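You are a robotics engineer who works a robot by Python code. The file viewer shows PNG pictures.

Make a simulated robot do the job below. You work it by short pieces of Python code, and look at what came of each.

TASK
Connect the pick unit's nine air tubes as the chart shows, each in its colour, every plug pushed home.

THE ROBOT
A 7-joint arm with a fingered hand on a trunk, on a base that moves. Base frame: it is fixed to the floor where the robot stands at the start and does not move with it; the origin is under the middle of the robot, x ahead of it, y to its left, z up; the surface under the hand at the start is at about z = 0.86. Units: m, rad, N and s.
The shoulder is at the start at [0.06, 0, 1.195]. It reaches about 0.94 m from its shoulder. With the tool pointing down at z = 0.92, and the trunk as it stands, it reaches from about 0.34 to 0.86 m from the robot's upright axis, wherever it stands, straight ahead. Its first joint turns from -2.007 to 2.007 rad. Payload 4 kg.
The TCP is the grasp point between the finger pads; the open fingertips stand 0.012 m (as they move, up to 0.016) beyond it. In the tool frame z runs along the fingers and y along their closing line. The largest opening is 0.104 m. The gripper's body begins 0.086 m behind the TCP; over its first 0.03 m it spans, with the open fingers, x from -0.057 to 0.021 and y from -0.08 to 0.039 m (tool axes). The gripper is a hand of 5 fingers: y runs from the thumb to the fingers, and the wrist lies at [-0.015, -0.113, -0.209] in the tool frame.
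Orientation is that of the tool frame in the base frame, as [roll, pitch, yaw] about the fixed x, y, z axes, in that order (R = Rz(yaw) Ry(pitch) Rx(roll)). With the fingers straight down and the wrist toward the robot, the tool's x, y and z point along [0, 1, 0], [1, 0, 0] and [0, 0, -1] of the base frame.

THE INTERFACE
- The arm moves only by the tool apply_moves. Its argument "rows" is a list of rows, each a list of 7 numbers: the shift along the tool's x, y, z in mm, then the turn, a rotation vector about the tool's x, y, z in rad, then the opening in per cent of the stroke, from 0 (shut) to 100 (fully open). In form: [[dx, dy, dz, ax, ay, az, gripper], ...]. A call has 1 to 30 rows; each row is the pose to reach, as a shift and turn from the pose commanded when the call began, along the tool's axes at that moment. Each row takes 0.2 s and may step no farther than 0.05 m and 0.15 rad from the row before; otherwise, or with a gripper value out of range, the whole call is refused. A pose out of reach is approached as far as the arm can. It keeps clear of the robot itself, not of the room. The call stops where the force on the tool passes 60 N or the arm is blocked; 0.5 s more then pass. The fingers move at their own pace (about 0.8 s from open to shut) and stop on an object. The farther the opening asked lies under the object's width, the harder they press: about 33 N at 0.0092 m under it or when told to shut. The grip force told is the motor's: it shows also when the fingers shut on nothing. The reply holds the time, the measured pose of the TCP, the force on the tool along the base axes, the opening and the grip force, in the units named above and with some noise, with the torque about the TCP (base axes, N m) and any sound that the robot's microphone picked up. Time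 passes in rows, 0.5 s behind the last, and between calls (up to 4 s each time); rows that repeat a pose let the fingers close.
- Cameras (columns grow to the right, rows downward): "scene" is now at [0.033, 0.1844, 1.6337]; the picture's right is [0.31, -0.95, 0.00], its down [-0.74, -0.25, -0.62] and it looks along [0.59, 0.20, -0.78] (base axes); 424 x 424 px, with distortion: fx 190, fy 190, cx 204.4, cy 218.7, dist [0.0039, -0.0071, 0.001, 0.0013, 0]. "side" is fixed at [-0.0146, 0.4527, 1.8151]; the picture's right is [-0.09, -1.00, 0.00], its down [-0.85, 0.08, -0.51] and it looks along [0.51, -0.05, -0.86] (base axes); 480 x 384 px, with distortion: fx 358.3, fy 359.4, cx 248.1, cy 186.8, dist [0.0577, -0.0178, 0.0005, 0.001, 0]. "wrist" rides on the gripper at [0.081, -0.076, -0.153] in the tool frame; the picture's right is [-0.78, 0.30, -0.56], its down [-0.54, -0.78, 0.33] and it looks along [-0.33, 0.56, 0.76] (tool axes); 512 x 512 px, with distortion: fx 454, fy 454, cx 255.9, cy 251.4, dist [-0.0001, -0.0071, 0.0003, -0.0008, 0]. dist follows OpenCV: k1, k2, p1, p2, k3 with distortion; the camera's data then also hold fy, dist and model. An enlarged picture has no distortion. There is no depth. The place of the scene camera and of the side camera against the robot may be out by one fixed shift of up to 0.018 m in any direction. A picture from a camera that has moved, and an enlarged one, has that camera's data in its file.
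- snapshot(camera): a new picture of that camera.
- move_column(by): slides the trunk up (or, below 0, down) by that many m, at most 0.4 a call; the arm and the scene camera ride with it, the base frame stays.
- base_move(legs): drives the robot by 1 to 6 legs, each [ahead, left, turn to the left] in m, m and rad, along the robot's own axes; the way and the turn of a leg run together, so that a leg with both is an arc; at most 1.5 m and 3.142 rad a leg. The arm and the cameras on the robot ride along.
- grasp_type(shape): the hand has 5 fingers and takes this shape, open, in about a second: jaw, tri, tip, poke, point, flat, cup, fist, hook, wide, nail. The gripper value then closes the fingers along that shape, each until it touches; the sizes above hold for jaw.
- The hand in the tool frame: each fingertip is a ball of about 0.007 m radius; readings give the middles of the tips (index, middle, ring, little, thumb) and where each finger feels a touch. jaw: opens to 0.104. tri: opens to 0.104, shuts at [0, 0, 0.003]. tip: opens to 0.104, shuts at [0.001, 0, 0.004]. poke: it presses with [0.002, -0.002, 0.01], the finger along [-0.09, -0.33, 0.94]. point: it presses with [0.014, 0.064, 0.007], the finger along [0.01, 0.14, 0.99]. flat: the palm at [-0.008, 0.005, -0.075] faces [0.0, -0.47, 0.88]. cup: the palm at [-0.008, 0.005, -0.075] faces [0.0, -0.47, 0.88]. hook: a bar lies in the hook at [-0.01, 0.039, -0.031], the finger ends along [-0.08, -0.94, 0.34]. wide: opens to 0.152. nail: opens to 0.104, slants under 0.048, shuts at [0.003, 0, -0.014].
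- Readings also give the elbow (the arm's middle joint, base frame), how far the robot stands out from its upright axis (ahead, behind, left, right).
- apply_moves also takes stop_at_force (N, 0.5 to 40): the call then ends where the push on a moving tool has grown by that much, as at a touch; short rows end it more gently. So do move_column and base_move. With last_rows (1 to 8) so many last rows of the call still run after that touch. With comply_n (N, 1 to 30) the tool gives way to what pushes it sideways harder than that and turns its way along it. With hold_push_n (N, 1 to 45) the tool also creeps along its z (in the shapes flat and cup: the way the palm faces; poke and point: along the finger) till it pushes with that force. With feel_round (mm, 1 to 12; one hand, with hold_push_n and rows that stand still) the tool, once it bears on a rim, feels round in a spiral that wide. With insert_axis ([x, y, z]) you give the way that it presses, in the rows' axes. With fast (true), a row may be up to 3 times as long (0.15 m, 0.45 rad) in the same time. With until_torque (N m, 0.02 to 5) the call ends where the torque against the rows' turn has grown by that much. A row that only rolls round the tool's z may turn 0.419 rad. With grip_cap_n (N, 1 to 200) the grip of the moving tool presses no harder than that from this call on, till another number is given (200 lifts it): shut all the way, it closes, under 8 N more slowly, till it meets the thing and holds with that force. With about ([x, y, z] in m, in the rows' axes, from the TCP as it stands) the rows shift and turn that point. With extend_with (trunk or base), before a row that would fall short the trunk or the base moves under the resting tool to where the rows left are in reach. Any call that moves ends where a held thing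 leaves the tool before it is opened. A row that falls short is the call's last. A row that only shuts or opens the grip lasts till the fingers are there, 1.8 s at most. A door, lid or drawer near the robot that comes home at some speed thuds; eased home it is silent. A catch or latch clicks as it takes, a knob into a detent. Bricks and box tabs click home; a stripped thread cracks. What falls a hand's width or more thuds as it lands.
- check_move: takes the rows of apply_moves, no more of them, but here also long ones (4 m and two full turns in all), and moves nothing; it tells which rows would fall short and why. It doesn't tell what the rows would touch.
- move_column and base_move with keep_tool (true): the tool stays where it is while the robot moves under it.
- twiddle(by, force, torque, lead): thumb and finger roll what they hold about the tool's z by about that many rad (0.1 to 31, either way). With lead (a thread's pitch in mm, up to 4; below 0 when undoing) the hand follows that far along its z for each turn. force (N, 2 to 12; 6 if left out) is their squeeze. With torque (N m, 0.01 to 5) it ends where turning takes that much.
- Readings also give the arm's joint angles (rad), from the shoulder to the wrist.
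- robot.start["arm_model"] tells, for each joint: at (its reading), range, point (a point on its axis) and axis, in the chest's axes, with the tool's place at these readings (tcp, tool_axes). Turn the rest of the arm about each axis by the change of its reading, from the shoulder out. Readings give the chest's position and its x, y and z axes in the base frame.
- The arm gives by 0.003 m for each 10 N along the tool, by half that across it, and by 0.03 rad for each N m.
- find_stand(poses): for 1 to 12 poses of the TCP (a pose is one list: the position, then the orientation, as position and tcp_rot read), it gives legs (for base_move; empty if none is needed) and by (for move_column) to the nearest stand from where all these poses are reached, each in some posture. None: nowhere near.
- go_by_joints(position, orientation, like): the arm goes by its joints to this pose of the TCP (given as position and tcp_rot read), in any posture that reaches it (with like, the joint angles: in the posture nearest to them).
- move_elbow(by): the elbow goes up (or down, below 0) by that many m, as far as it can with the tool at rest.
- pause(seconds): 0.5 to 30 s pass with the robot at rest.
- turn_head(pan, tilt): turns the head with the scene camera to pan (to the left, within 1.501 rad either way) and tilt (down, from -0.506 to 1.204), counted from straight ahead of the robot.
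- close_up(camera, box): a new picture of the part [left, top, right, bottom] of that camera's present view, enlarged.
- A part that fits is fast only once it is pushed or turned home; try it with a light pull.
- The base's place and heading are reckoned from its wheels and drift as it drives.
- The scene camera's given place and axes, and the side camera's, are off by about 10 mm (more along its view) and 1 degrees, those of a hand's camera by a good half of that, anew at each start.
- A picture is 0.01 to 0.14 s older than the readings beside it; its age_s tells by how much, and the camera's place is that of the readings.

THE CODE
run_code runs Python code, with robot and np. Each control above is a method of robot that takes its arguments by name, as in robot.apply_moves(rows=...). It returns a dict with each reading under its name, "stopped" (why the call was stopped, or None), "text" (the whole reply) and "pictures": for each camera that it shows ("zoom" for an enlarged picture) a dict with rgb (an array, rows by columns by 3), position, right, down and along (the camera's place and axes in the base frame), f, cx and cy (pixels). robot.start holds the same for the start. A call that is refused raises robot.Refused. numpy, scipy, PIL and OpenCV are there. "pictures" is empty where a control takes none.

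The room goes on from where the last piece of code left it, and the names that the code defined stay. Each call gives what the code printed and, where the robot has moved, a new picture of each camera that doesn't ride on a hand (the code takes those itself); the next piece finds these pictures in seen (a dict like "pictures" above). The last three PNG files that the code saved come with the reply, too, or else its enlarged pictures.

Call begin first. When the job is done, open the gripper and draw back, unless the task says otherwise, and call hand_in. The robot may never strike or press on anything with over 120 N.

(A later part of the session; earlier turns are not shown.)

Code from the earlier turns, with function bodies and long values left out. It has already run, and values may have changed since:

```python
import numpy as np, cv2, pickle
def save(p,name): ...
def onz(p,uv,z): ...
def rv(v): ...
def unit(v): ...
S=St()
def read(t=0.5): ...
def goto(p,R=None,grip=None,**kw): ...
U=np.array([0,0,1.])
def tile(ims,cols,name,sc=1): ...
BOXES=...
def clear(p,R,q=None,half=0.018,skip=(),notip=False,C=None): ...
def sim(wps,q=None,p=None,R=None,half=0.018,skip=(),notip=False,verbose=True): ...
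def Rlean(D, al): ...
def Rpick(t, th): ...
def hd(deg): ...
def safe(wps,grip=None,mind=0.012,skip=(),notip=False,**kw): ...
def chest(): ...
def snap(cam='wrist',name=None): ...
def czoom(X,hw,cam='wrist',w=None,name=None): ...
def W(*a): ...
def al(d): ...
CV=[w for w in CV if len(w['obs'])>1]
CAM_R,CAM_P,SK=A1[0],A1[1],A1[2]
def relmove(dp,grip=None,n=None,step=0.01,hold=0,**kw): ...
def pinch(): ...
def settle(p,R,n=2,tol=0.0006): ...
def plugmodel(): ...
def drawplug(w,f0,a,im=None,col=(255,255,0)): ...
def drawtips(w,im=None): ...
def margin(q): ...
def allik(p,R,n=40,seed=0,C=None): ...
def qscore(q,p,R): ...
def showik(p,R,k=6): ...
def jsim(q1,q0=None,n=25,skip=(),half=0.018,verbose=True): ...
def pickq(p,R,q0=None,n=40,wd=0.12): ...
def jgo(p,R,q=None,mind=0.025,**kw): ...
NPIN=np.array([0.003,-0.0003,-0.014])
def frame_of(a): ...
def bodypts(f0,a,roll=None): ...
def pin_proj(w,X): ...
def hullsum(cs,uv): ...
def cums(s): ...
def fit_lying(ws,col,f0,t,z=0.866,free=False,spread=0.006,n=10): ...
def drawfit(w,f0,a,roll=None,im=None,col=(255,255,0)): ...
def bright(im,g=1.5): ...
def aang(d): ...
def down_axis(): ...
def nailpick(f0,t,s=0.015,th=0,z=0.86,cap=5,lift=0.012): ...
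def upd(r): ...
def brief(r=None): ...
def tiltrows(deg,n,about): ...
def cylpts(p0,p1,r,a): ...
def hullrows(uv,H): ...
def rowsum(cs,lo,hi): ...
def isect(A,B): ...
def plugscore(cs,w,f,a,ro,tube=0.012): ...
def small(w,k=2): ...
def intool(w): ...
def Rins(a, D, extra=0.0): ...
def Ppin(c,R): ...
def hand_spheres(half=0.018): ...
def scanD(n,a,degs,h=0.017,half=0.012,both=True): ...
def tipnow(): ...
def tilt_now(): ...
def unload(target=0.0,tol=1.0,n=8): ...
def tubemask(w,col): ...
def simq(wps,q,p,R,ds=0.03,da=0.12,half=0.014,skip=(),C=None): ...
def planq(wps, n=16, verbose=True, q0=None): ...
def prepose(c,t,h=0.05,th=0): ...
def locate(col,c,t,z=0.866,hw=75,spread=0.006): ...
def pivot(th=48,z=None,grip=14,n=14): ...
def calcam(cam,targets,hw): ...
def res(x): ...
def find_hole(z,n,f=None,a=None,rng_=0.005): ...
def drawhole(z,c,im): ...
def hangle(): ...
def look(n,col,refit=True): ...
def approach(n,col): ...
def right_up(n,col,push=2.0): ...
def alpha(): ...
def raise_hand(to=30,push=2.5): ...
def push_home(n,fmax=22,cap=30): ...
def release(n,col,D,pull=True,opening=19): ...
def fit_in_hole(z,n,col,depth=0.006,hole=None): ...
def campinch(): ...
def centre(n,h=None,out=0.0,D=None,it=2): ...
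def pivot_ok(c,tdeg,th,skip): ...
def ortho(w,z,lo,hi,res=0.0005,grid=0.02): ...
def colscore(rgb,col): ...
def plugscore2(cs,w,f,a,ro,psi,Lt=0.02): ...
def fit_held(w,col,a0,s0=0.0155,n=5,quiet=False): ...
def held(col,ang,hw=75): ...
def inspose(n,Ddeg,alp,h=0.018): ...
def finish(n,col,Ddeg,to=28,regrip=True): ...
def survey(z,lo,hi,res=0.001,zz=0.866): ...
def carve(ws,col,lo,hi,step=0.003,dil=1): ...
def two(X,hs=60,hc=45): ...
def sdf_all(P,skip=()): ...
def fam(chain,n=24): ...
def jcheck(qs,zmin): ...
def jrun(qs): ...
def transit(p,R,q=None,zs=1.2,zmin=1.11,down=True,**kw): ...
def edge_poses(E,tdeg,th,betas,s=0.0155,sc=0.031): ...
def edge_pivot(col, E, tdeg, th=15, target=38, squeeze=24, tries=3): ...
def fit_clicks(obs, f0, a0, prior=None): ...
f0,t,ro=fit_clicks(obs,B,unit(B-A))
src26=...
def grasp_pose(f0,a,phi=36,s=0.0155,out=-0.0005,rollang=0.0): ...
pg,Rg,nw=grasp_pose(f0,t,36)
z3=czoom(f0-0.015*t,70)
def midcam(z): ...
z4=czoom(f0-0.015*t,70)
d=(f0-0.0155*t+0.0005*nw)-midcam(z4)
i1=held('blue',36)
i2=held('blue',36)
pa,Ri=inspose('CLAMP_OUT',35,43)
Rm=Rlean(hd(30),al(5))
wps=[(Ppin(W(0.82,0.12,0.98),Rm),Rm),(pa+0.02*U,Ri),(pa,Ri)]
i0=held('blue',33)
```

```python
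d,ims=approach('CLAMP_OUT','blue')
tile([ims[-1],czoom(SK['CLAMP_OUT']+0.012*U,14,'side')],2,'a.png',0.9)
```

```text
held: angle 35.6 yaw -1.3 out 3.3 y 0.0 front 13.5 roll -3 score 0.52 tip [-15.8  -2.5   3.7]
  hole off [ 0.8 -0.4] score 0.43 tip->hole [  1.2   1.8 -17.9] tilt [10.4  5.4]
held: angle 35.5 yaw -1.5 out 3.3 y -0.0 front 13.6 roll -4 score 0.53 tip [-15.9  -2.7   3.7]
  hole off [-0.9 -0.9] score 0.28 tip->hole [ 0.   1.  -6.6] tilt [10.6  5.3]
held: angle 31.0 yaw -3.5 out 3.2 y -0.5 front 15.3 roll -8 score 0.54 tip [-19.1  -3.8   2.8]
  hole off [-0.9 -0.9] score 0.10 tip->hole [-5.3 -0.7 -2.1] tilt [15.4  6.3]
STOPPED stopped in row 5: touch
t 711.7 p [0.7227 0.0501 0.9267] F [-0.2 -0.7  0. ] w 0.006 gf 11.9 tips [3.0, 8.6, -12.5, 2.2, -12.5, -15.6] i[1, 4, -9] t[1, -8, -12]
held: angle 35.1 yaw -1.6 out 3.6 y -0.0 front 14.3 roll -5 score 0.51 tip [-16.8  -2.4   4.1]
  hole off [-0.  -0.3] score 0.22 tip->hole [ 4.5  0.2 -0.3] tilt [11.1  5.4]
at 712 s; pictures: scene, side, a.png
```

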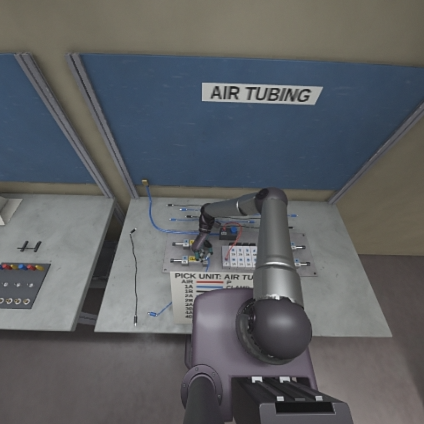

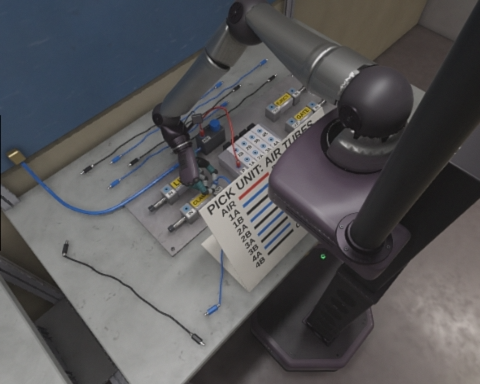

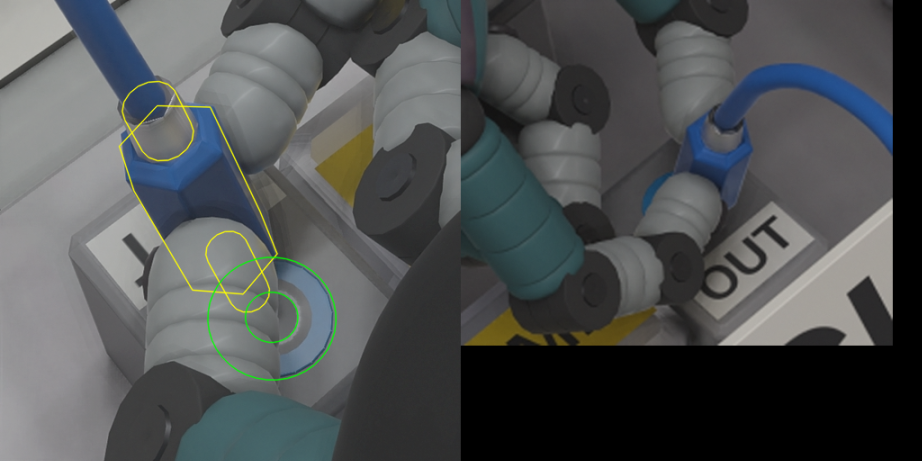

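```python
relmove(0.003*U,step=0.001); read()
z=czoom(S.p+S.R@(S.hf-0.012*S.ha),48); z['tips']=S.tips.copy()
im=cv2.resize(bright(z,1.6),None,fx=1.5,fy=1.5,interpolation=cv2.INTER_CUBIC); save(im,'a.png')
```

```text
at 713 s; pictures: scene, side, a.png
```

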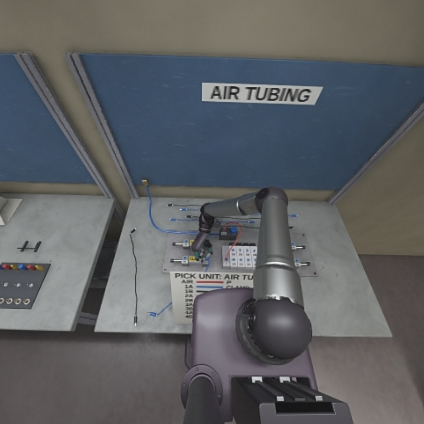

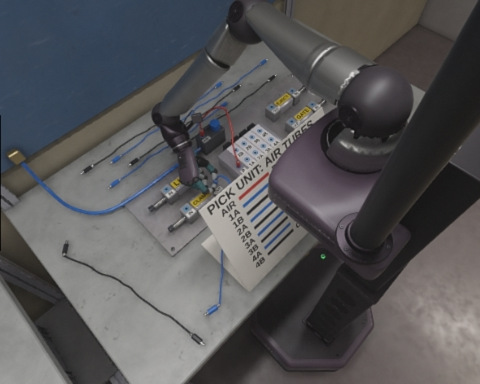

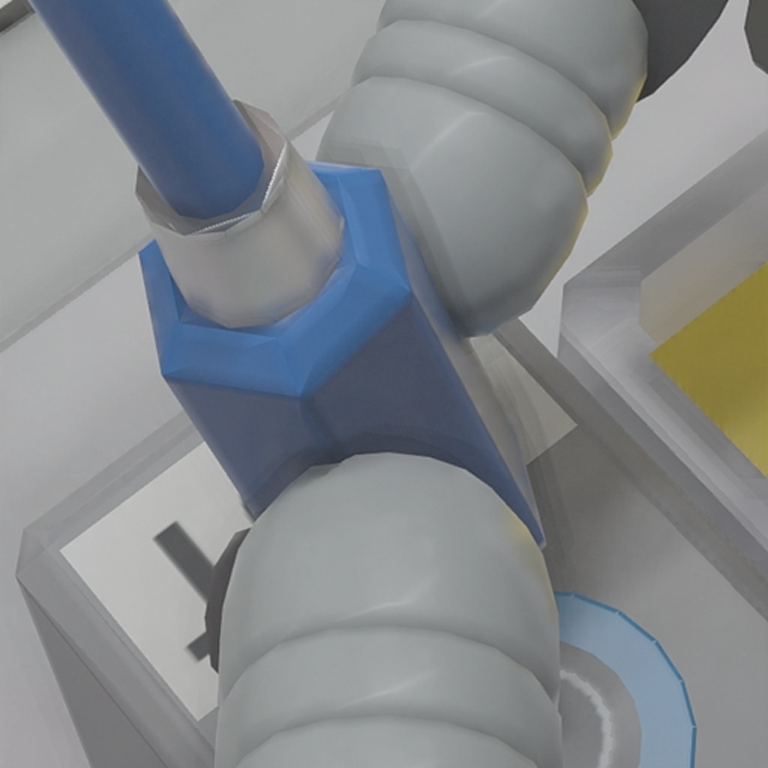

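```python
def held_clicks(z,cl,k=1/1.5):
    wt=intool(z); mid=(z['tips'][0]+z['tips'][4])/2
    def prior(f,a,ro):
        c=f+a*((mid-f)@a); return np.array([(c[1]-mid[1]-0.0003)/0.0008,a[1]/0.08])
    S.hf,S.ha,S.hr=fit_clicks([(wt,kk,(u*k,v*k)) for kk,u,v in cl],S.hf,S.ha,prior)
    b,cc=frame_of(S.ha); yv=unit(np.array([0,1,0.])-S.ha*S.ha[1]); rel=(np.degrees(S.hr-np.arctan2(yv@cc,yv@b))%60)-30
    nrm=np.cross(S.ha,[0,1,0])*-1
    print('angle %.1f yaw %.1f front %.1f out %.1f roll %.0f tip'%(hangle(),np.degrees(np.arcsin(S.ha[1])),(S.hf-mid)@S.ha*1000,(S.hf-mid)@nrm*1000,rel),np.round((S.hf+0.012*S.ha)*1000,1))
    return drawfit(wt,S.hf,S.ha,S.hr,bright(z,1.4))
im=held_clicks(z,[('r',139,254),('r',163,377),('r',301,397),('r',411,293),('r',381,169),('f',545,545),('e',212,167)])
d,i1=look('CLAMP_OUT','blue',refit=False)
tile([im,i1],2,'a.png',0.8)
```

```text
clicks: f [-0.0064 -0.0013 -0.0023] a [-0.815   0.006   0.5794] roll 32 rms 0.04 mm
angle 35.4 yaw 0.3 front 15.0 out 4.0 roll 2 tip [-16.2  -1.2   4.7]
  hole off [ 0.8 -0.6] score 0.20 tip->hole [ 5.8 -1.  -2.8] tilt [9.6 6.8]
at 713 s; pictures: a.png
```

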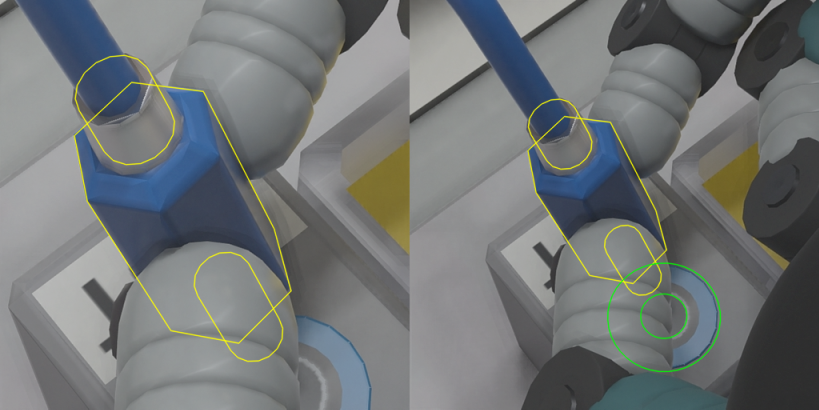

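```python
src27=r'''
def approach(n,col,first=True):
    ims=[]; S.hoff=np.zeros(3)
    d,im=look(n,col,False)
    if d[2]<-0.009: relmove(d+0.007*U,step=0.004); d,im=look(n,col,False)
    ims.append(im); relmove(d+0.003*U,step=0.002)
    d,im=look(n,col,False)
    if np.linalg.norm(d[:2])>0.0005: relmove(d*[1,1,0],n=1)
    relmove(-0.009*U,step=0.001,stop_at_force=2.2); brief()
    d,im=look(n,col,False); ims.append(im)
    return d,ims
def right_up(n,col,push=2.0):
    z=S.hz; s=float((S.hf-(S.tips[0]+S.tips[4])/2)@S.ha); piv=S.hf-s*S.ha; ax=z['tp']+z['tR']@piv; d=(SK[n]+S.hoff-ax)*[1,1,0]
    relmove(d,step=0.001,hold=2,hold_push_n=push,insert_axis=down_axis()); brief()
    a=S.R.T@-U; S.ha=a; S.hf=piv+s*a
    relmove(-0.008*U,step=0.001,stop_at_force=3.5); brief()
    return look(n,col,False)
'''
open('lib27.py','w').write(src27); exec(src27)
d,ims=approach('CLAMP_OUT','blue')
tile([ims[-1],czoom(SK['CLAMP_OUT']+0.012*U,14,'side')],2,'a.png',0.9)
```

```text
hole off [ 0.8 -0.6] score 0.20 tip->hole [ 5.8 -1.  -2.8] tilt [9.6 6.8]
  hole off [ 0.1 -0.6] score 0.23 tip->hole [ 0.1  1.  -2.9] tilt [9.7 6.9]
STOPPED stopped in row 9: touch
t 717.1 p [0.7282 0.0493 0.9252] F [-1.3  2.  -0.2] w 0.0051 gf 11.4 tips [2.8, 9.2, -12.7, 3.4, -13.5, -15.5] i[0, 4, -9] t[2, -9, -11]
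  hole off [ 0.8 -0.4] score 0.19 tip->hole [ 0.3 -0.6  2.7] tilt [9.7 6.9]
at 717 s; pictures: scene, side, a.png
```

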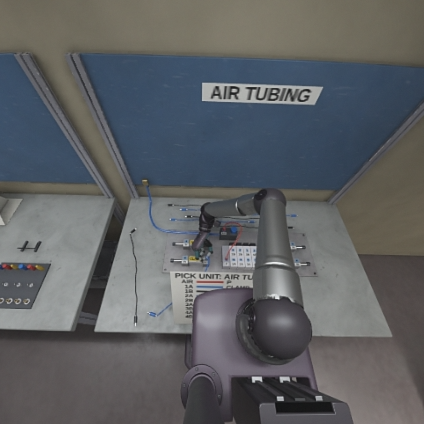

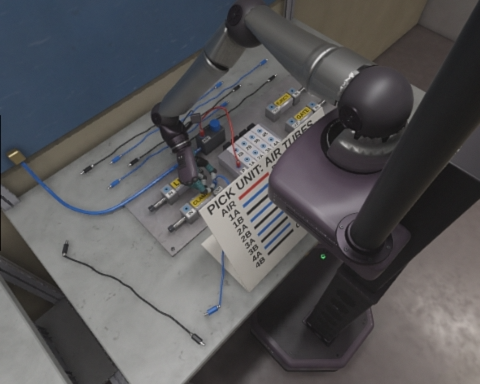

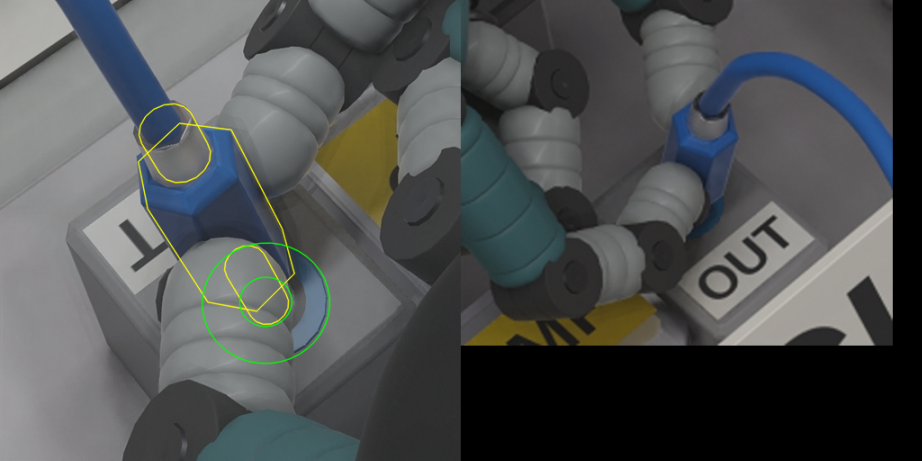

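```python
def rock(deg,push=2.0):
    # turn the whole hand about the spigot tip so that the plug becomes more upright
    a=S.R@S.ha; ax=np.cross(a,-U); ang=min(al(deg),np.arcsin(np.linalg.norm(ax))); w=S.R.T@unit(ax)*ang; n=max(2,int(np.degrees(ang)/1.5))
    rows=[[0,0,0]+[float(x) for x in w*i/n]+[0] for i in range(1,n+1)]; rows+=[rows[-1]]*2
    r=upd(robot.apply_moves(rows=rows,about=[float(x) for x in S.hf+0.009*S.ha],hold_push_n=push,insert_axis=down_axis()))
    if r['stopped']: print('STOPPED',r['stopped'])
    brief()
Rt=Rlean(hd(35),al(51)); print(clear(SK['CLAMP_OUT']-0.006*U-Rt@(S.hf+0.012*S.ha),Rt,half=0.012,notip=True)[:3])
rock(8); d,i0=look('CLAMP_OUT','blue',False)
d,i1=right_up('CLAMP_OUT','blue')
tile([i0,i1],2,'a.png',0.8)
```

```text
[(0.0067, 'CLAMP', 'knuckle'), (0.0125, 'CLAMP_OUT', 'knuckle'), (0.0125, 'LIFT', 'knuckle')]
t 719.1 p [0.7295 0.0498 0.9245] F [-1.6  1.2  1.1] w 0.0051 gf 19.8 tips [2.8, 9.2, -12.7, 3.4, -13.5, -15.5] i[0, 4, -9] t[0, -8, -9]
  hole off [-0.   0.1] score 0.32 tip->hole [ 0.3 -0.6  3. ] tilt [3.1 2.4]
t 720.1 p [0.7308 0.0516 0.9251] F [-3.9  1.6  2.2] w 0.005 gf 19.9 tips [2.8, 9.2, -12.7, 4.0, -13.5, -15.4] i[1, 4, -8] t[2, -8, -9]
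STOPPED stopped in row 6: touch
t 721.8 p [0.7309 0.0518 0.9218] F [-1.2  1.5  0.2] w 0.005 gf 19.6 tips [2.8, 9.2, -12.7, 2.8, -11.7, -14.6] i[0, 4, -8] t[1, -8, -9]
  hole off [ 0.4 -0.1] score 0.14 tip->hole [0.1 0.  6.3] tilt [ 0.2 -0. ]
at 722 s; pictures: scene, side, a.png
```

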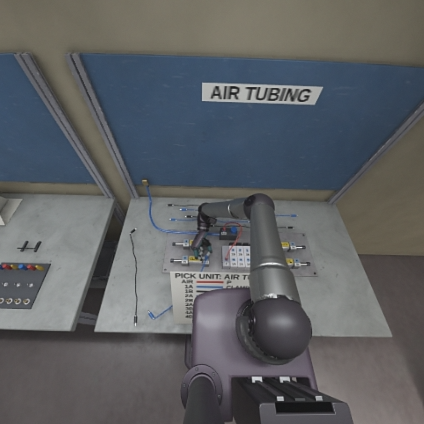

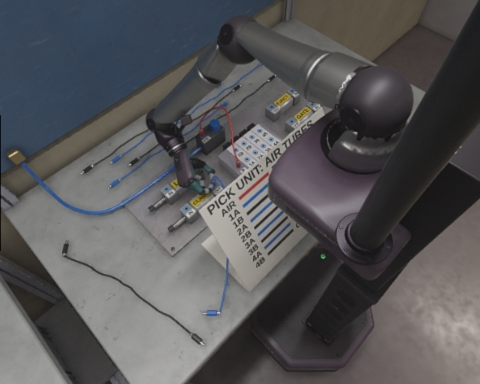

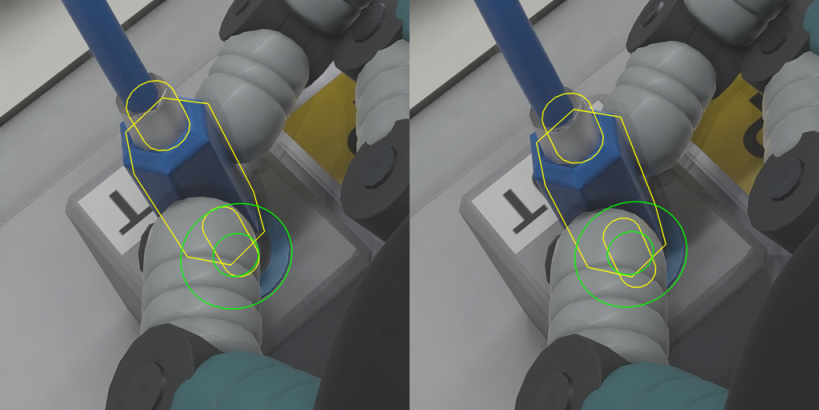

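```python
src28=r'''
def finish(n,col,Ddeg,to=28,pre=4.5):
    D=hd(Ddeg)
    for k in range(6):
        if S.f[2]>pre: break
        relmove(-0.0012*U,n=1,hold=2)
    brief(); print('height %.1f'%((pinch()-SK[n])[2]*1000))
    relmove(0*U,grip=16,n=1,hold=1); read()
    R=Rlean(D,al(to)); mid=(S.tips[0]+S.tips[4])/2
    goto(SK[n]+0.0215*U+0.0005*D-R@mid,R,ds=0.002,da=0.05)
    centre(n,0.0215,0.0005,D)
    z=czoom(SK[n]+0.02*U,60); z['tips']=S.tips.copy(); S.z_open=z; S.i_open=drawfit(z,SK[n]+0.006*U,-U,None,bright(z,1.4))
    relmove(0*U,grip=0,n=1,hold=5,grip_cap_n=6); brief()
    if S.w<0.004: print('EMPTY?'); return False
    ok=push_home(n,fmax=19,cap=25); brief()
    return ok
'''
open('lib28.py','w').write(src28); exec(src28)
ok=finish('CLAMP_OUT','blue',35)
tile([S.i_open,czoom(SK['CLAMP_OUT']+0.015*U,16,'side')],2,'a.png',0.8)
```

```text
t 724.6 p [0.7318 0.0516 0.9212] F [-0.8  0.4  6.2] w 0.0052 gf 19.8 tips [3.4, 8.8, -13.1, 2.1, -14.0, -14.9] i[0, 4, -8] t[-1, -8, -8]
height 18.6
centre: last corr [-0.3 -1.1  0.1]
t 733.1 p [0.7322 0.0502 0.9227] F [-0.6  0.9  0.1] w 0.008 gf 5.7 tips [4.0, 10.5, -13.5, 3.0, -13.8, -15.0] i[1, 6, -10] t[3, -7, -16]
>> heard: snap
push [(23.6, 3.6), (22.4, 8.6), (21.2, 10.8), (19.5, 10.9), (17.7, 10.4), (16.0, 10.6), (16.8, 12.5), (16.3, 17.1)] snap
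t 741.2 p [0.7325 0.0514 0.9145] F [ 0.2 -0.  17.1] w 0.0094 gf 25.2 tips [4.1, 10.2, -14.9, 5.5, -13.4, -15.0] i[2, 6, -9] t[2, -6, -10]
at 741 s; pictures: scene, side, a.png
```

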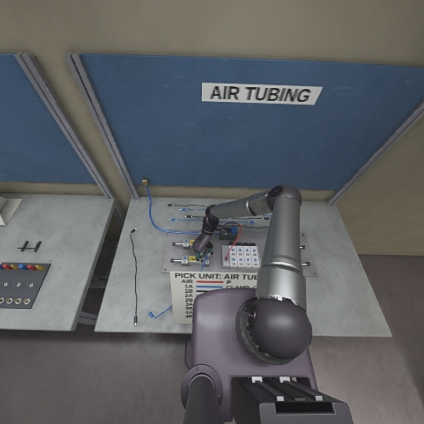

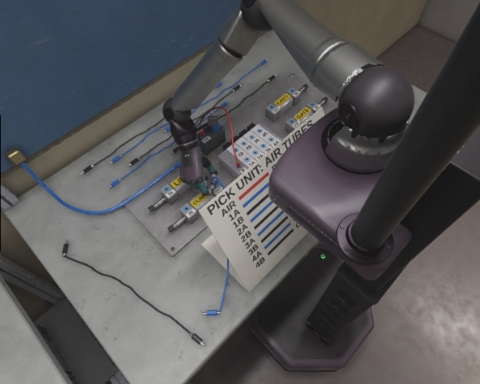

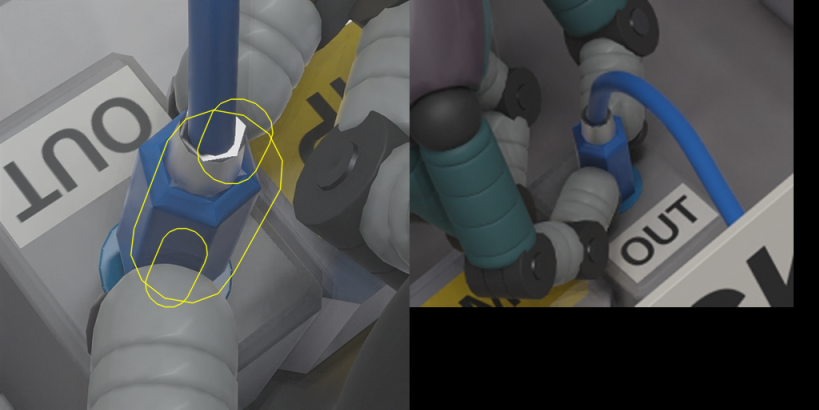

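```python
release('CLAMP_OUT','blue',hd(35)); brief()
safe([(S.p+0.15*U,S.R)]); read()
sA=czoom(W(0.68,0.3,0.87),60,'scene'); sD=czoom(W(0.64,0.3,0.87),100,'side')
tile([ortho(sA,0.866,(0.42,0.05),(0.95,0.55),0.001,0.05),ortho(sD,0.866,(0.42,0.05),(0.95,0.55),0.001,0.05)],2,'a.png')
```

```text
pull -2.2 N, rose 3.1 mm
t 755.8 p [0.7615 0.0714 0.9903] F [-0.7 -0.  -0.5] w 0.0199 gf 0.1 tips [3.3, 17.1, -14.6, 2.3, -17.7, -15.5]
at 758 s; pictures: scene, side, a.png
```

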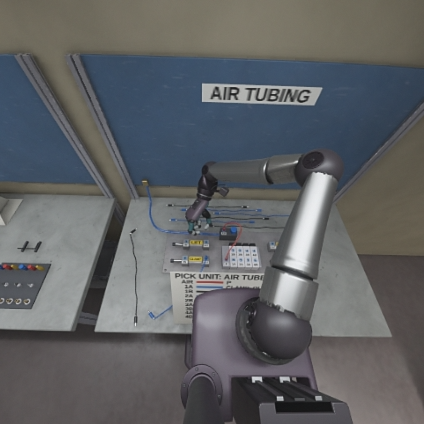

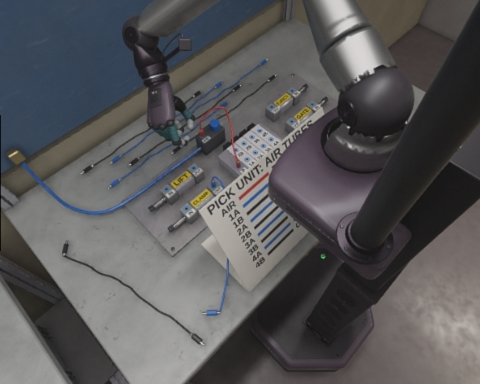

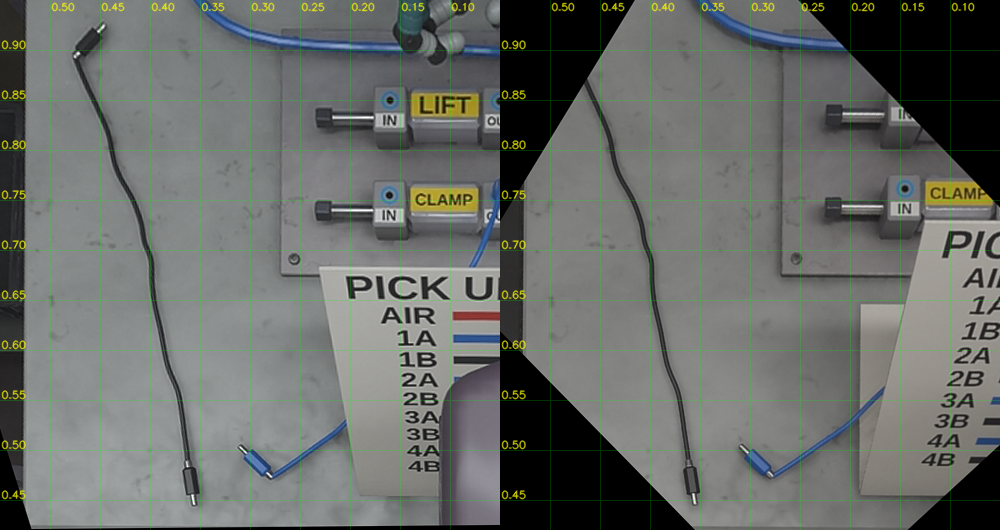

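```python
c=W(0.488,0.293,0.866); t=hd(45)
for dy in (-10,0,10):
    for th in (0,-10,-18):
        R=Rpick(hd(45+dy),al(th)); p=Ppin(W(c[0],c[1],0.868),R); q=pickq(p,R,wd=0.0,n=20)
        print(dy,th,None if q is None else (np.round(q,2),clear(p,R,q,half=0.021,skip=('table','carriage'))[:2]))
R=Rpick(hd(225),0); p=Ppin(W(c[0],c[1],0.868),R); q=pickq(p,R,wd=0); print(q,clear(p,R,q,half=0.021,skip=('table',))[:2])
```

```text
-10 0 (array([-1.12,  1.47, -0.  ,  1.74, -0.98, -0.68, -0.09]), [(-0.034, 'chart', 'flange'), (0.1482, 'plate', 'flange')])
-10 -10 (array([-1.14,  1.49, -0.06,  1.64, -1.31, -0.72,  0.33]), [(-0.0147, 'chart', 'flange'), (0.1327, 'plate', 'flange')])
-10 -18 (array([-1.24,  1.54, -0.21,  1.55, -1.43, -0.9 ,  0.63]), [(0.0001, 'chart', 'flange'), (0.1193, 'plate', 'flange')])
0 0 (array([-1.21,  1.48, -0.11,  1.69, -1.18, -0.75,  0.04]), [(-0.019, 'chart', 'flange'), (0.1438, 'plate', 'flange')])
0 -10 (array([-1.28,  1.51, -0.22,  1.58, -1.41, -0.87,  0.43]), [(0.0048, 'chart', 'flange'), (0.1303, 'plate', 'flange')])
0 -18 (array([-1.  ,  1.53,  0.07,  1.47, -1.94, -0.68,  0.74]), [(0.0004, 'chart', 'cam'), (0.119, 'plate', 'flange')])
10 0 (array([-1.32,  1.49, -0.22,  1.63, -1.32, -0.85,  0.12]), [(-0.0026, 'chart', 'cam'), (0.1408, 'plate', 'flange')])
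10 -10 (array([-1.13,  1.5 , -0.05,  1.51, -1.77, -0.73,  0.48]), [(-0.0084, 'chart', 'cam'), (0.1302, 'plate', 'flange')])
10 -18 (array([-1.06,  1.53,  0.03,  1.4 , -2.09, -0.77,  0.8 ]), [(-0.0002, 'chart', 'cam'), (0.1216, 'plate', 'flange')])
[-1.4448  1.5319  0.2542  1.3645  2.2413 -0.9973 -0.0469] [(0.041, 'chart', 'palm'), (0.0487, 'carriage', 'upper')]
at 758 s; pictures: none, as the robot has not moved
```

```python
src29=r'''
def nailpick(f0,t,s=0.015,th=0,z=0.86,cap=5,lift=0.012,flip=False):
    c=f0-s*t; c[2]=z+0.008; R=Rpick(-t if flip else t,al(th)); pn=c-R@NPIN
    goto(pn+0.02*U,R,ds=0.02); goto(pn+0.005*U,R); settle(pn+0.005*U,R)
    e=(campinch()-pinch())*[1,1,0]*0.5
    relmove(-e,n=1)
    relmove(-0.011*U,step=0.001,stop_at_force=3)
    relmove(0*U,grip=0,n=1,hold=7,grip_cap_n=cap,hold_push_n=3,insert_axis=down_axis()); brief()
    relmove(lift*U,step=0.006); brief()
    if S.w<0.004: raise RuntimeError('pick failed')
def laydown(c,R,z=0.86,opening=22):
    p=Ppin(W(c[0],c[1],z+0.018),R); safe([(p,R)],ds=0.01,da=0.06,mind=0.002,stop_at_force=3)
    relmove(-0.016*U,step=0.001,stop_at_force=2); relmove(0*U,grip=opening,n=1,hold=2); relmove(0.045*U,step=0.015)
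'''
open('lib29.py','w').write(src29); exec(src29)
ppA,RA=prepose(c,-t); RA2=Rpick(hd(-45),0); c2=W(0.505,0.31,0.868)
q=planq([(ppA,RA),(Ppin(c2+0.02*U,RA2),RA2)],n=30); print(clear(Ppin(c2,RA2),RA2,skip=('table',))[:2])
relmove(0*U,grip=25,n=1)
transit(ppA,RA,q); print(S.q)
f0,t,sc_,i0=locate('blue',c,t,spread=0.008)
nailpick(f0,t,flip=True,s=0.013)
laydown(c2,RA2); print(S.q)
tile([i0,snap()],2,'a.png',0.8)
```

```text
plan q [-1.24  1.52  0.53  1.48  1.95 -1.19  0.11] -> [-1.36  1.44  0.16  1.86  0.65 -0.86 -0.06] margin 0.57 clear 0.081 s6 0.86
[(0.04, 'chart', 'flange'), (0.1192, 'plate', 'knuckle')]
[-1.232  1.513  0.538  1.487  1.941 -1.194  0.113]
lying [0.4952 0.3023 0.866 ] az 46.0 roll 2 score 0.91
STOPPED stopped in row 8: touch
t 776.7 p [0.4838 0.2893 0.8537] F [-0.7  0.   3.2] w 0.0091 gf 4.8 tips [2.7, 9.9, -14.3, 2.5, -14.2, -14.3] i[4, 7, -12] t[3, -8, -13]
t 777.7 p [0.4816 0.289  0.8644] F [-0.3  0.7 -1.5] w 0.0075 gf 5.1 tips [3.9, 9.0, -14.3, 2.9, -13.6, -14.9] i[1, 5, -9] t[3, -8, -11]
STOPPED stopped in row 10: touch
[-1.34   1.333  0.168  1.943  0.672 -0.852 -0.084]
at 789 s; pictures: scene, side, a.png
```

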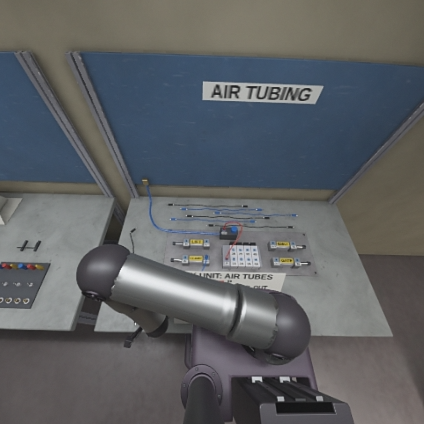

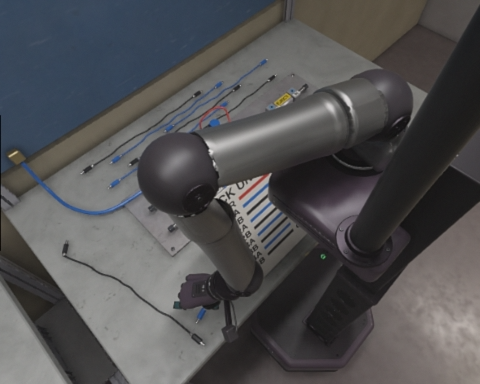

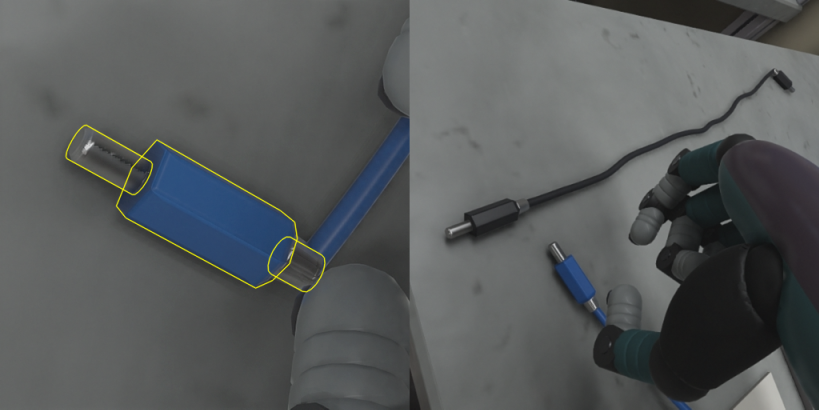

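```python
w=snap(); c=onz(w,((577-410)/0.8,280/0.8),0.866); t=unit(onz(w,((552-410)/0.8,244/0.8),0.866)-c); print(c,np.degrees(np.arctan2(t[1],t[0])))
tdeg=np.degrees(np.arctan2(t[1],t[0]))
pp,Rv=prepose(c,t); print('pick',clear(Ppin(W(c[0],c[1],0.868),Rv),Rv,skip=('table',))[:2])
for cc,td in [(c,tdeg),(W(0.52,0.33,0),135),(W(0.53,0.32,0),160),(W(0.54,0.31,0),180)]:
    R=Rpick(hd(td),al(46)); p=Ppin(W(cc[0],cc[1],0.868),R); print(cc,td,clear(p,R,skip=('table',))[:2],np.linalg.norm(p+R@[-0.015,-0.113,-0.209]-chest()[0]-[0.06,0,0]))
Ri=Rlean(hd(-45),al(42)); cp=W(0.53,0.32,0.868); tp_=160
for sgn in (1,-1):
    y1=tp_+sgn*(155 if sgn>0 else 205)*np.array([0.15,0.5,0.85])
    chain=[(pp,Rv),(Ppin(cp+0.01*U,Rpick(hd(tp_),0)),Rpick(hd(tp_),0)),(Ppin(cp,Rpick(hd(tp_),al(46))),Rpick(hd(tp_),al(46))),(W(0.60,0.33,0.95),Rpick(hd(tp_),al(5))),(W(0.72,0.30,1.02),Rpick(hd(y1[0]),0)),(W(0.80,0.14,1.15),Rpick(hd(y1[1]),0)),(W(0.80,-0.06,1.14),Rpick(hd(y1[2]),al(-15))),(W(0.76,-0.12,1.02),Ri),(Ppin(SK['1A']+0.03*U,Ri),Ri)]
    q=planq(chain,n=30)
    if q is not None: CH=chain; qq=q; print(sgn); sim(chain[1:],q,*chain[0],skip=('table',))
```

```text
[0.5064 0.3114 0.866 ] 108.32956579351959
pick [(0.0389, 'chart', 'cam'), (0.1286, 'plate', 'thumb')]
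[0.5064 0.3114 0.866 ] 108.32956579351959 [(-0.0287, 'chart', 'cam'), (0.0309, 'plate', 'cam')] 0.519819208043304
[0.52 0.33 0.  ] 135 [(0.0105, 'rodC', 'cam'), (0.0175, 'plate', 'cam')] 0.5948762293342094
[0.53 0.32 0.  ] 160 [(0.056, 'plate', 'cam'), (0.0701, 'chart', 'idx')] 0.6380027529236255
[0.54 0.31 0.  ] 180 [(0.0643, 'chart', 'idx'), (0.0797, 'plate', 'idx')] 0.6599054268628294
plan q [-0.69  1.65  0.78  1.29  2.57 -0.95  1.07] -> [ 1.12  1.64  0.67  1.63 -0.14  0.67 -1.27] margin 0.31 clear 0.036 s6 0.02
1
sim err 0.0000 margin 0.31 q [ 1.11  1.63  0.66  1.63 -0.11  0.67 -1.29] [(-0.013, 'carriage', 'upper'), (0.0101, 'plugP', 'tip'), (0.0135, 'manif', 'knuckle'), (0.0255, 'solen', 'knuckle')]
plan q [-1.5   1.51 -0.45  1.29 -2.01 -1.2   0.16] -> [-0.08  1.62 -0.65  1.63 -1.43 -1.59  0.96] margin 0.30 clear 0.046 s6 1.23
-1
sim err 0.0000 margin 0.29 q [-0.08  1.62 -0.65  1.63 -1.43 -1.59  0.96] [(0.0075, 'carriage', 'upper'), (0.0101, 'plugP', 'tip'), (0.0135, 'manif', 'knuckle'), (0.0255, 'solen', 'knuckle')]
at 789 s; pictures: none, as the robot has not moved
```

```python
relmove(0*U,grip=25,n=1)
transit(pp,Rv,qq,zs=1.2); print(S.q)
f0,t,sc_,i0=locate('blue',c,t)
nailpick(f0,t)
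safe([CH[1]],ds=0.01,da=0.06,mind=0.002,stop_at_force=3); i1=held('blue',0)
pivot(46); relmove(0*U,n=1,hold=2,grip_cap_n=15); relmove(0.03*U,step=0.008); brief(); i2=held('blue',33); print(S.q)
tile([i0,i1,i2],3,'a.png',0.8)
```

```text
[-1.489  1.485 -0.426  1.302 -2.04  -1.176  0.171]
lying [0.5015 0.3247 0.866 ] az 106.9 roll 59 score 0.90
STOPPED stopped in row 9: touch
t 811.0 p [0.5041 0.3135 0.8524] F [-0.2  0.1  2.8] w 0.0088 gf 4.3 tips [2.7, 11.1, -13.9, 2.9, -13.0, -14.9] i[4, 7, -13] t[3, -8, -13]
t 812.0 p [0.5047 0.3125 0.8648] F [-0.4  0.1 -0.6] w 0.0067 gf 5.2 tips [4.3, 9.3, -13.1, 2.9, -13.0, -14.9] i[1, 4, -9] t[2, -8, -11]
held: angle -0.1 yaw 3.1 out 4.2 y -0.6 front 16.7 roll 27 score 0.78 tip [-25.1  -0.6  -9.9]
STOPPED stopped in row 12: touch
t 823.1 p [0.5184 0.3235 0.8632] F [ 0.4 -0.8  2.1] w 0.0076 gf 13.9 tips [3.8, 8.3, -14.3, 2.6, -13.1, -14.7] i[1, 4, -10] t[1, -8, -11]
t 825.0 p [0.5194 0.3232 0.8901] F [-0.1  1.   0.1] w 0.0064 gf 14.5 tips [3.8, 8.3, -14.3, 2.6, -13.1, -14.7] i[2, 5, -10] t[2, -8, -10]
held: angle 13.5 yaw 2.8 out 2.9 y -0.9 front 16.7 roll -26 score 0.70 tip [-24.   -1.6  -4.9]
[-1.21   1.667 -0.298  0.948 -2.337 -1.557 -0.876]
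at 825 s; pictures: scene, side, a.png
```

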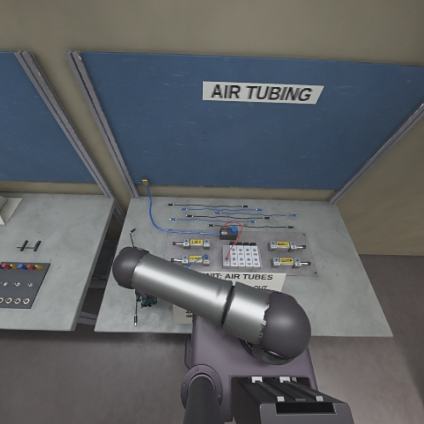

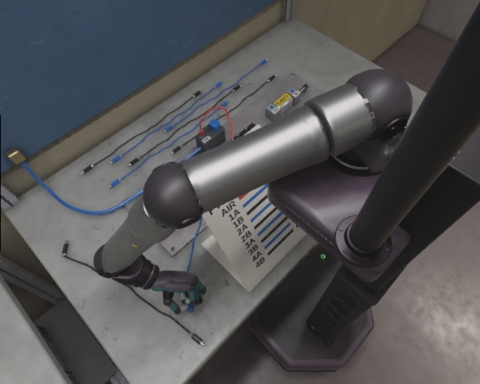

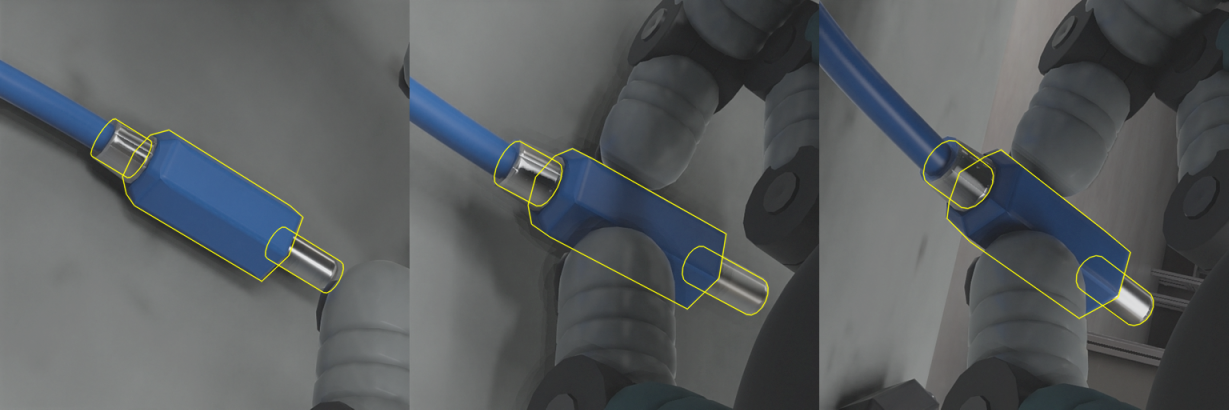

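```python
Rv=Rpick(hd(170),0)
safe([(W(0.56,0.33,0.93),Rpick(hd(160),al(10))),(Ppin(W(0.66,0.30,0.95),Rv),Rv)],ds=0.012,da=0.06,stop_at_force=3); read()
i0=held('blue',10)
za=czoom(W(0.71,0.245,0.885),70); zb=czoom(W(0.71,0.245,0.885),22,'side')
tile([i0,bright(za),bright(zb),ortho(CV[1],0.87,(0.66,0.19),(0.77,0.3),0.00022,0.01)],4,'a.png',0.8)
```

```text
held: angle 4.2 yaw 1.2 out 5.9 y -0.3 front 17.0 roll 26 score 0.56 tip [-25.7  -1.5  -6.1]
at 834 s; pictures: scene, side, a.png
```

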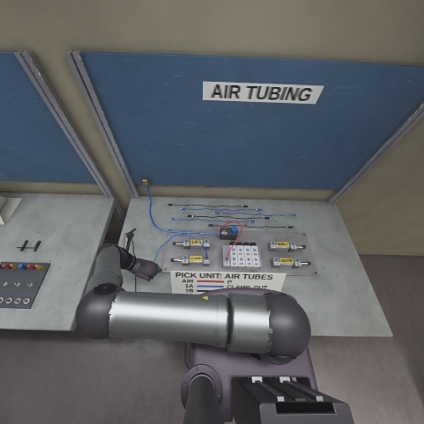

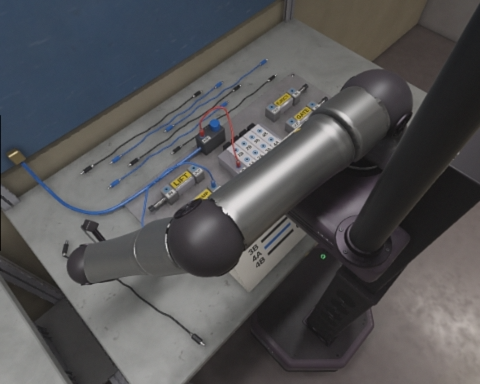

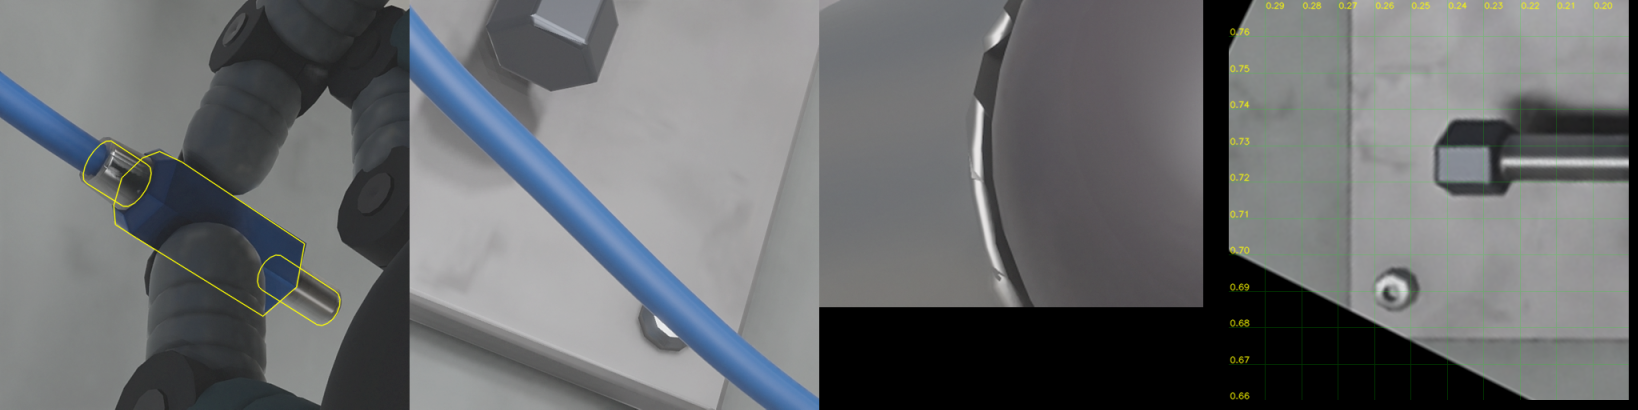

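```python
import inspect,glob,os
print(os.getcwd())
fs=sorted(glob.glob('lib*.py'),key=lambda s:int(''.join(c for c in s if c.isdigit()) or 0))
print([(f,os.path.getsize(f)) for f in fs])
import re
# print the latest definition of each function
defs={}
for f in fs:
    src=open(f).read()
    for m in re.finditer(r'^def (\w+)\(.*?(?=^\S|\Z)',src,flags=re.S|re.M):
        pass
    parts=re.split(r'(?m)^(?=\S)',src)
    for p in parts:
        m=re.match(r'def (\w+)\(',p)
        if m: defs[m.group(1)]=(f,p)
print([(k,v[0]) for k,v in defs.items()])
```

```text
/workdir/runs/start0
[('lib0.py', 1446), ('lib1.py', 1844), ('lib2.py', 1598), ('lib3.py', 1381), ('lib4.py', 5002), ('lib5.py', 990), ('lib6.py', 2325), ('lib7.py', 1623), ('lib8.py', 790), ('lib9.py', 1137), ('lib10.py', 3507), ('lib11.py', 3562), ('lib12.py', 3498), ('lib13.py', 267), ('lib14.py', 536), ('lib15.py', 2073), ('lib16.py', 2803), ('lib17.py', 1529), ('lib18.py', 477), ('lib19.py', 757), ('lib20.py', 2920), ('lib21.py', 631), ('lib22.py', 557), ('lib23.py', 1910), ('lib24.py', 949), ('lib25.py', 971), ('lib26.py', 351), ('lib27.py', 788), ('lib28.py', 674), ('lib29.py', 758)]
[('save', 'lib0.py'), ('camR', 'lib0.py'), ('camK', 'lib0.py'), ('camD', 'lib0.py'), ('ray', 'lib0.py'), ('onz', 'lib0.py'), ('proj', 'lib0.py'), ('tri', 'lib0.py'), ('rpy2R', 'lib0.py'), ('R2rpy', 'lib0.py'), ('rv', 'lib0.py'), ('unit', 'lib0.py'), ('upd', 'lib11.py'), ('brief', 'lib11.py'), ('read', 'lib1.py'), ('mkrows', 'lib1.py'), ('rel', 'lib1.py'), ('path', 'lib1.py'), ('goto', 'lib1.py'), ('check', 'lib1.py'), ('snap', 'lib6.py'), ('zoom', 'lib6.py'), ('_rod', 'lib2.py'), ('chest', 'lib6.py'), ('fk', 'lib2.py'), ('ik', 'lib2.py'), ('lookR', 'lib2.py'), ('ring', 'lib3.py'), ('hand_spheres', 'lib4.py'), ('sd_box', 'lib4.py'),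 ('sd_cap', 'lib4.py'), ('sd_chart', 'lib4.py'), ('sdf_all', 'lib4.py'), ('clear', 'lib4.py'), ('sim', 'lib4.py'), ('Rlean', 'lib4.py'), ('Rpick', 'lib4.py'), ('hd', 'lib4.py'), ('viewpose', 'lib5.py'), ('safe', 'lib5.py'), ('wshot', 'lib5.py'), ('tag', 'lib5.py'), ('wzoom', 'lib5.py'), ('setcam', 'lib6.py'), ('conv', 'lib6.py'), ('recam', 'lib6.py'), ('czoom', 'lib6.py'), ('tf', 'lib6.py'), ('W', 'lib6.py'), ('byjoints', 'lib6.py'), ('relmove', 'lib7.py'), ('pinch', 'lib7.py'), ('settle', 'lib7.py'), ('plugmodel', 'lib7.py'), ('drawplug', 'lib7.py'), ('drawtips', 'lib7.py'), ('margin', 'lib8.py'), ('allik', 'lib8.py'), ('qscore', 'lib8.py'), ('showik', 'lib8.py'), ('jsim', 'lib9.py'), ('pickq', 'lib9.py'), ('jgo', 'lib9.py'), ('colscore', 'lib10.py'), ('frame_of', 'lib10.py'), ('bodypts', 'lib10.py'), ('pin_proj', 'lib10.py'), ('hullsum', 'lib10.py'), ('cums', 'lib10.py'), ('fit_lying', 'lib10.py'), ('drawfit', 'lib10.py'), ('bright', 'lib10.py'), ('fit_held', 'lib20.py'), ('aang', 'lib11.py'), ('held', 'lib20.py'), ('down_axis', 'lib11.py'), ('nailpick', 'lib29.py'), ('cylpts', 'lib12.py'), ('hullrows', 'lib12.py'), ('rowsum', 'lib12.py'), ('isect', 'lib12.py'), ('plugscore', 'lib12.py'), ('small', 'lib12.py'), ('intool', 'lib12.py'), ('Rins', 'lib13.py'), ('Ppin', 'lib13.py'), ('tubemask', 'lib14.py'), ('carve', 'lib22.py'), ('simq', 'lib15.py'), ('planq', 'lib15.py'), ('prepose', 'lib15.py'), ('locate', 'lib15.py'), ('pivot', 'lib15.py'), ('find_hole', 'lib16.py'), ('drawhole', 'lib16.py'), ('hangle', 'lib16.py'), ('look', 'lib16.py'), ('approach', 'lib27.py'), ('right_up', 'lib27.py'), ('alpha', 'lib17.py'), ('raise_hand', 'lib17.py'), ('push_home', 'lib17.py'), ('release', 'lib17.py'), ('campinch', 'lib18.py'), ('centre', 'lib18.py'), ('transit', 'lib23.py'), ('plugscore2',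 'lib20.py'), ('finish', 'lib28.py'), ('two', 'lib22.py'), ('jcheck', 'lib23.py'), ('jrun', 'lib23.py'), ('edge_pivot', 'lib24.py'), ('fit_clicks', 'lib25.py'), ('grasp_pose', 'lib26.py'), ('laydown', 'lib29.py')]
at 834 s; pictures: none, as the robot has not moved
```

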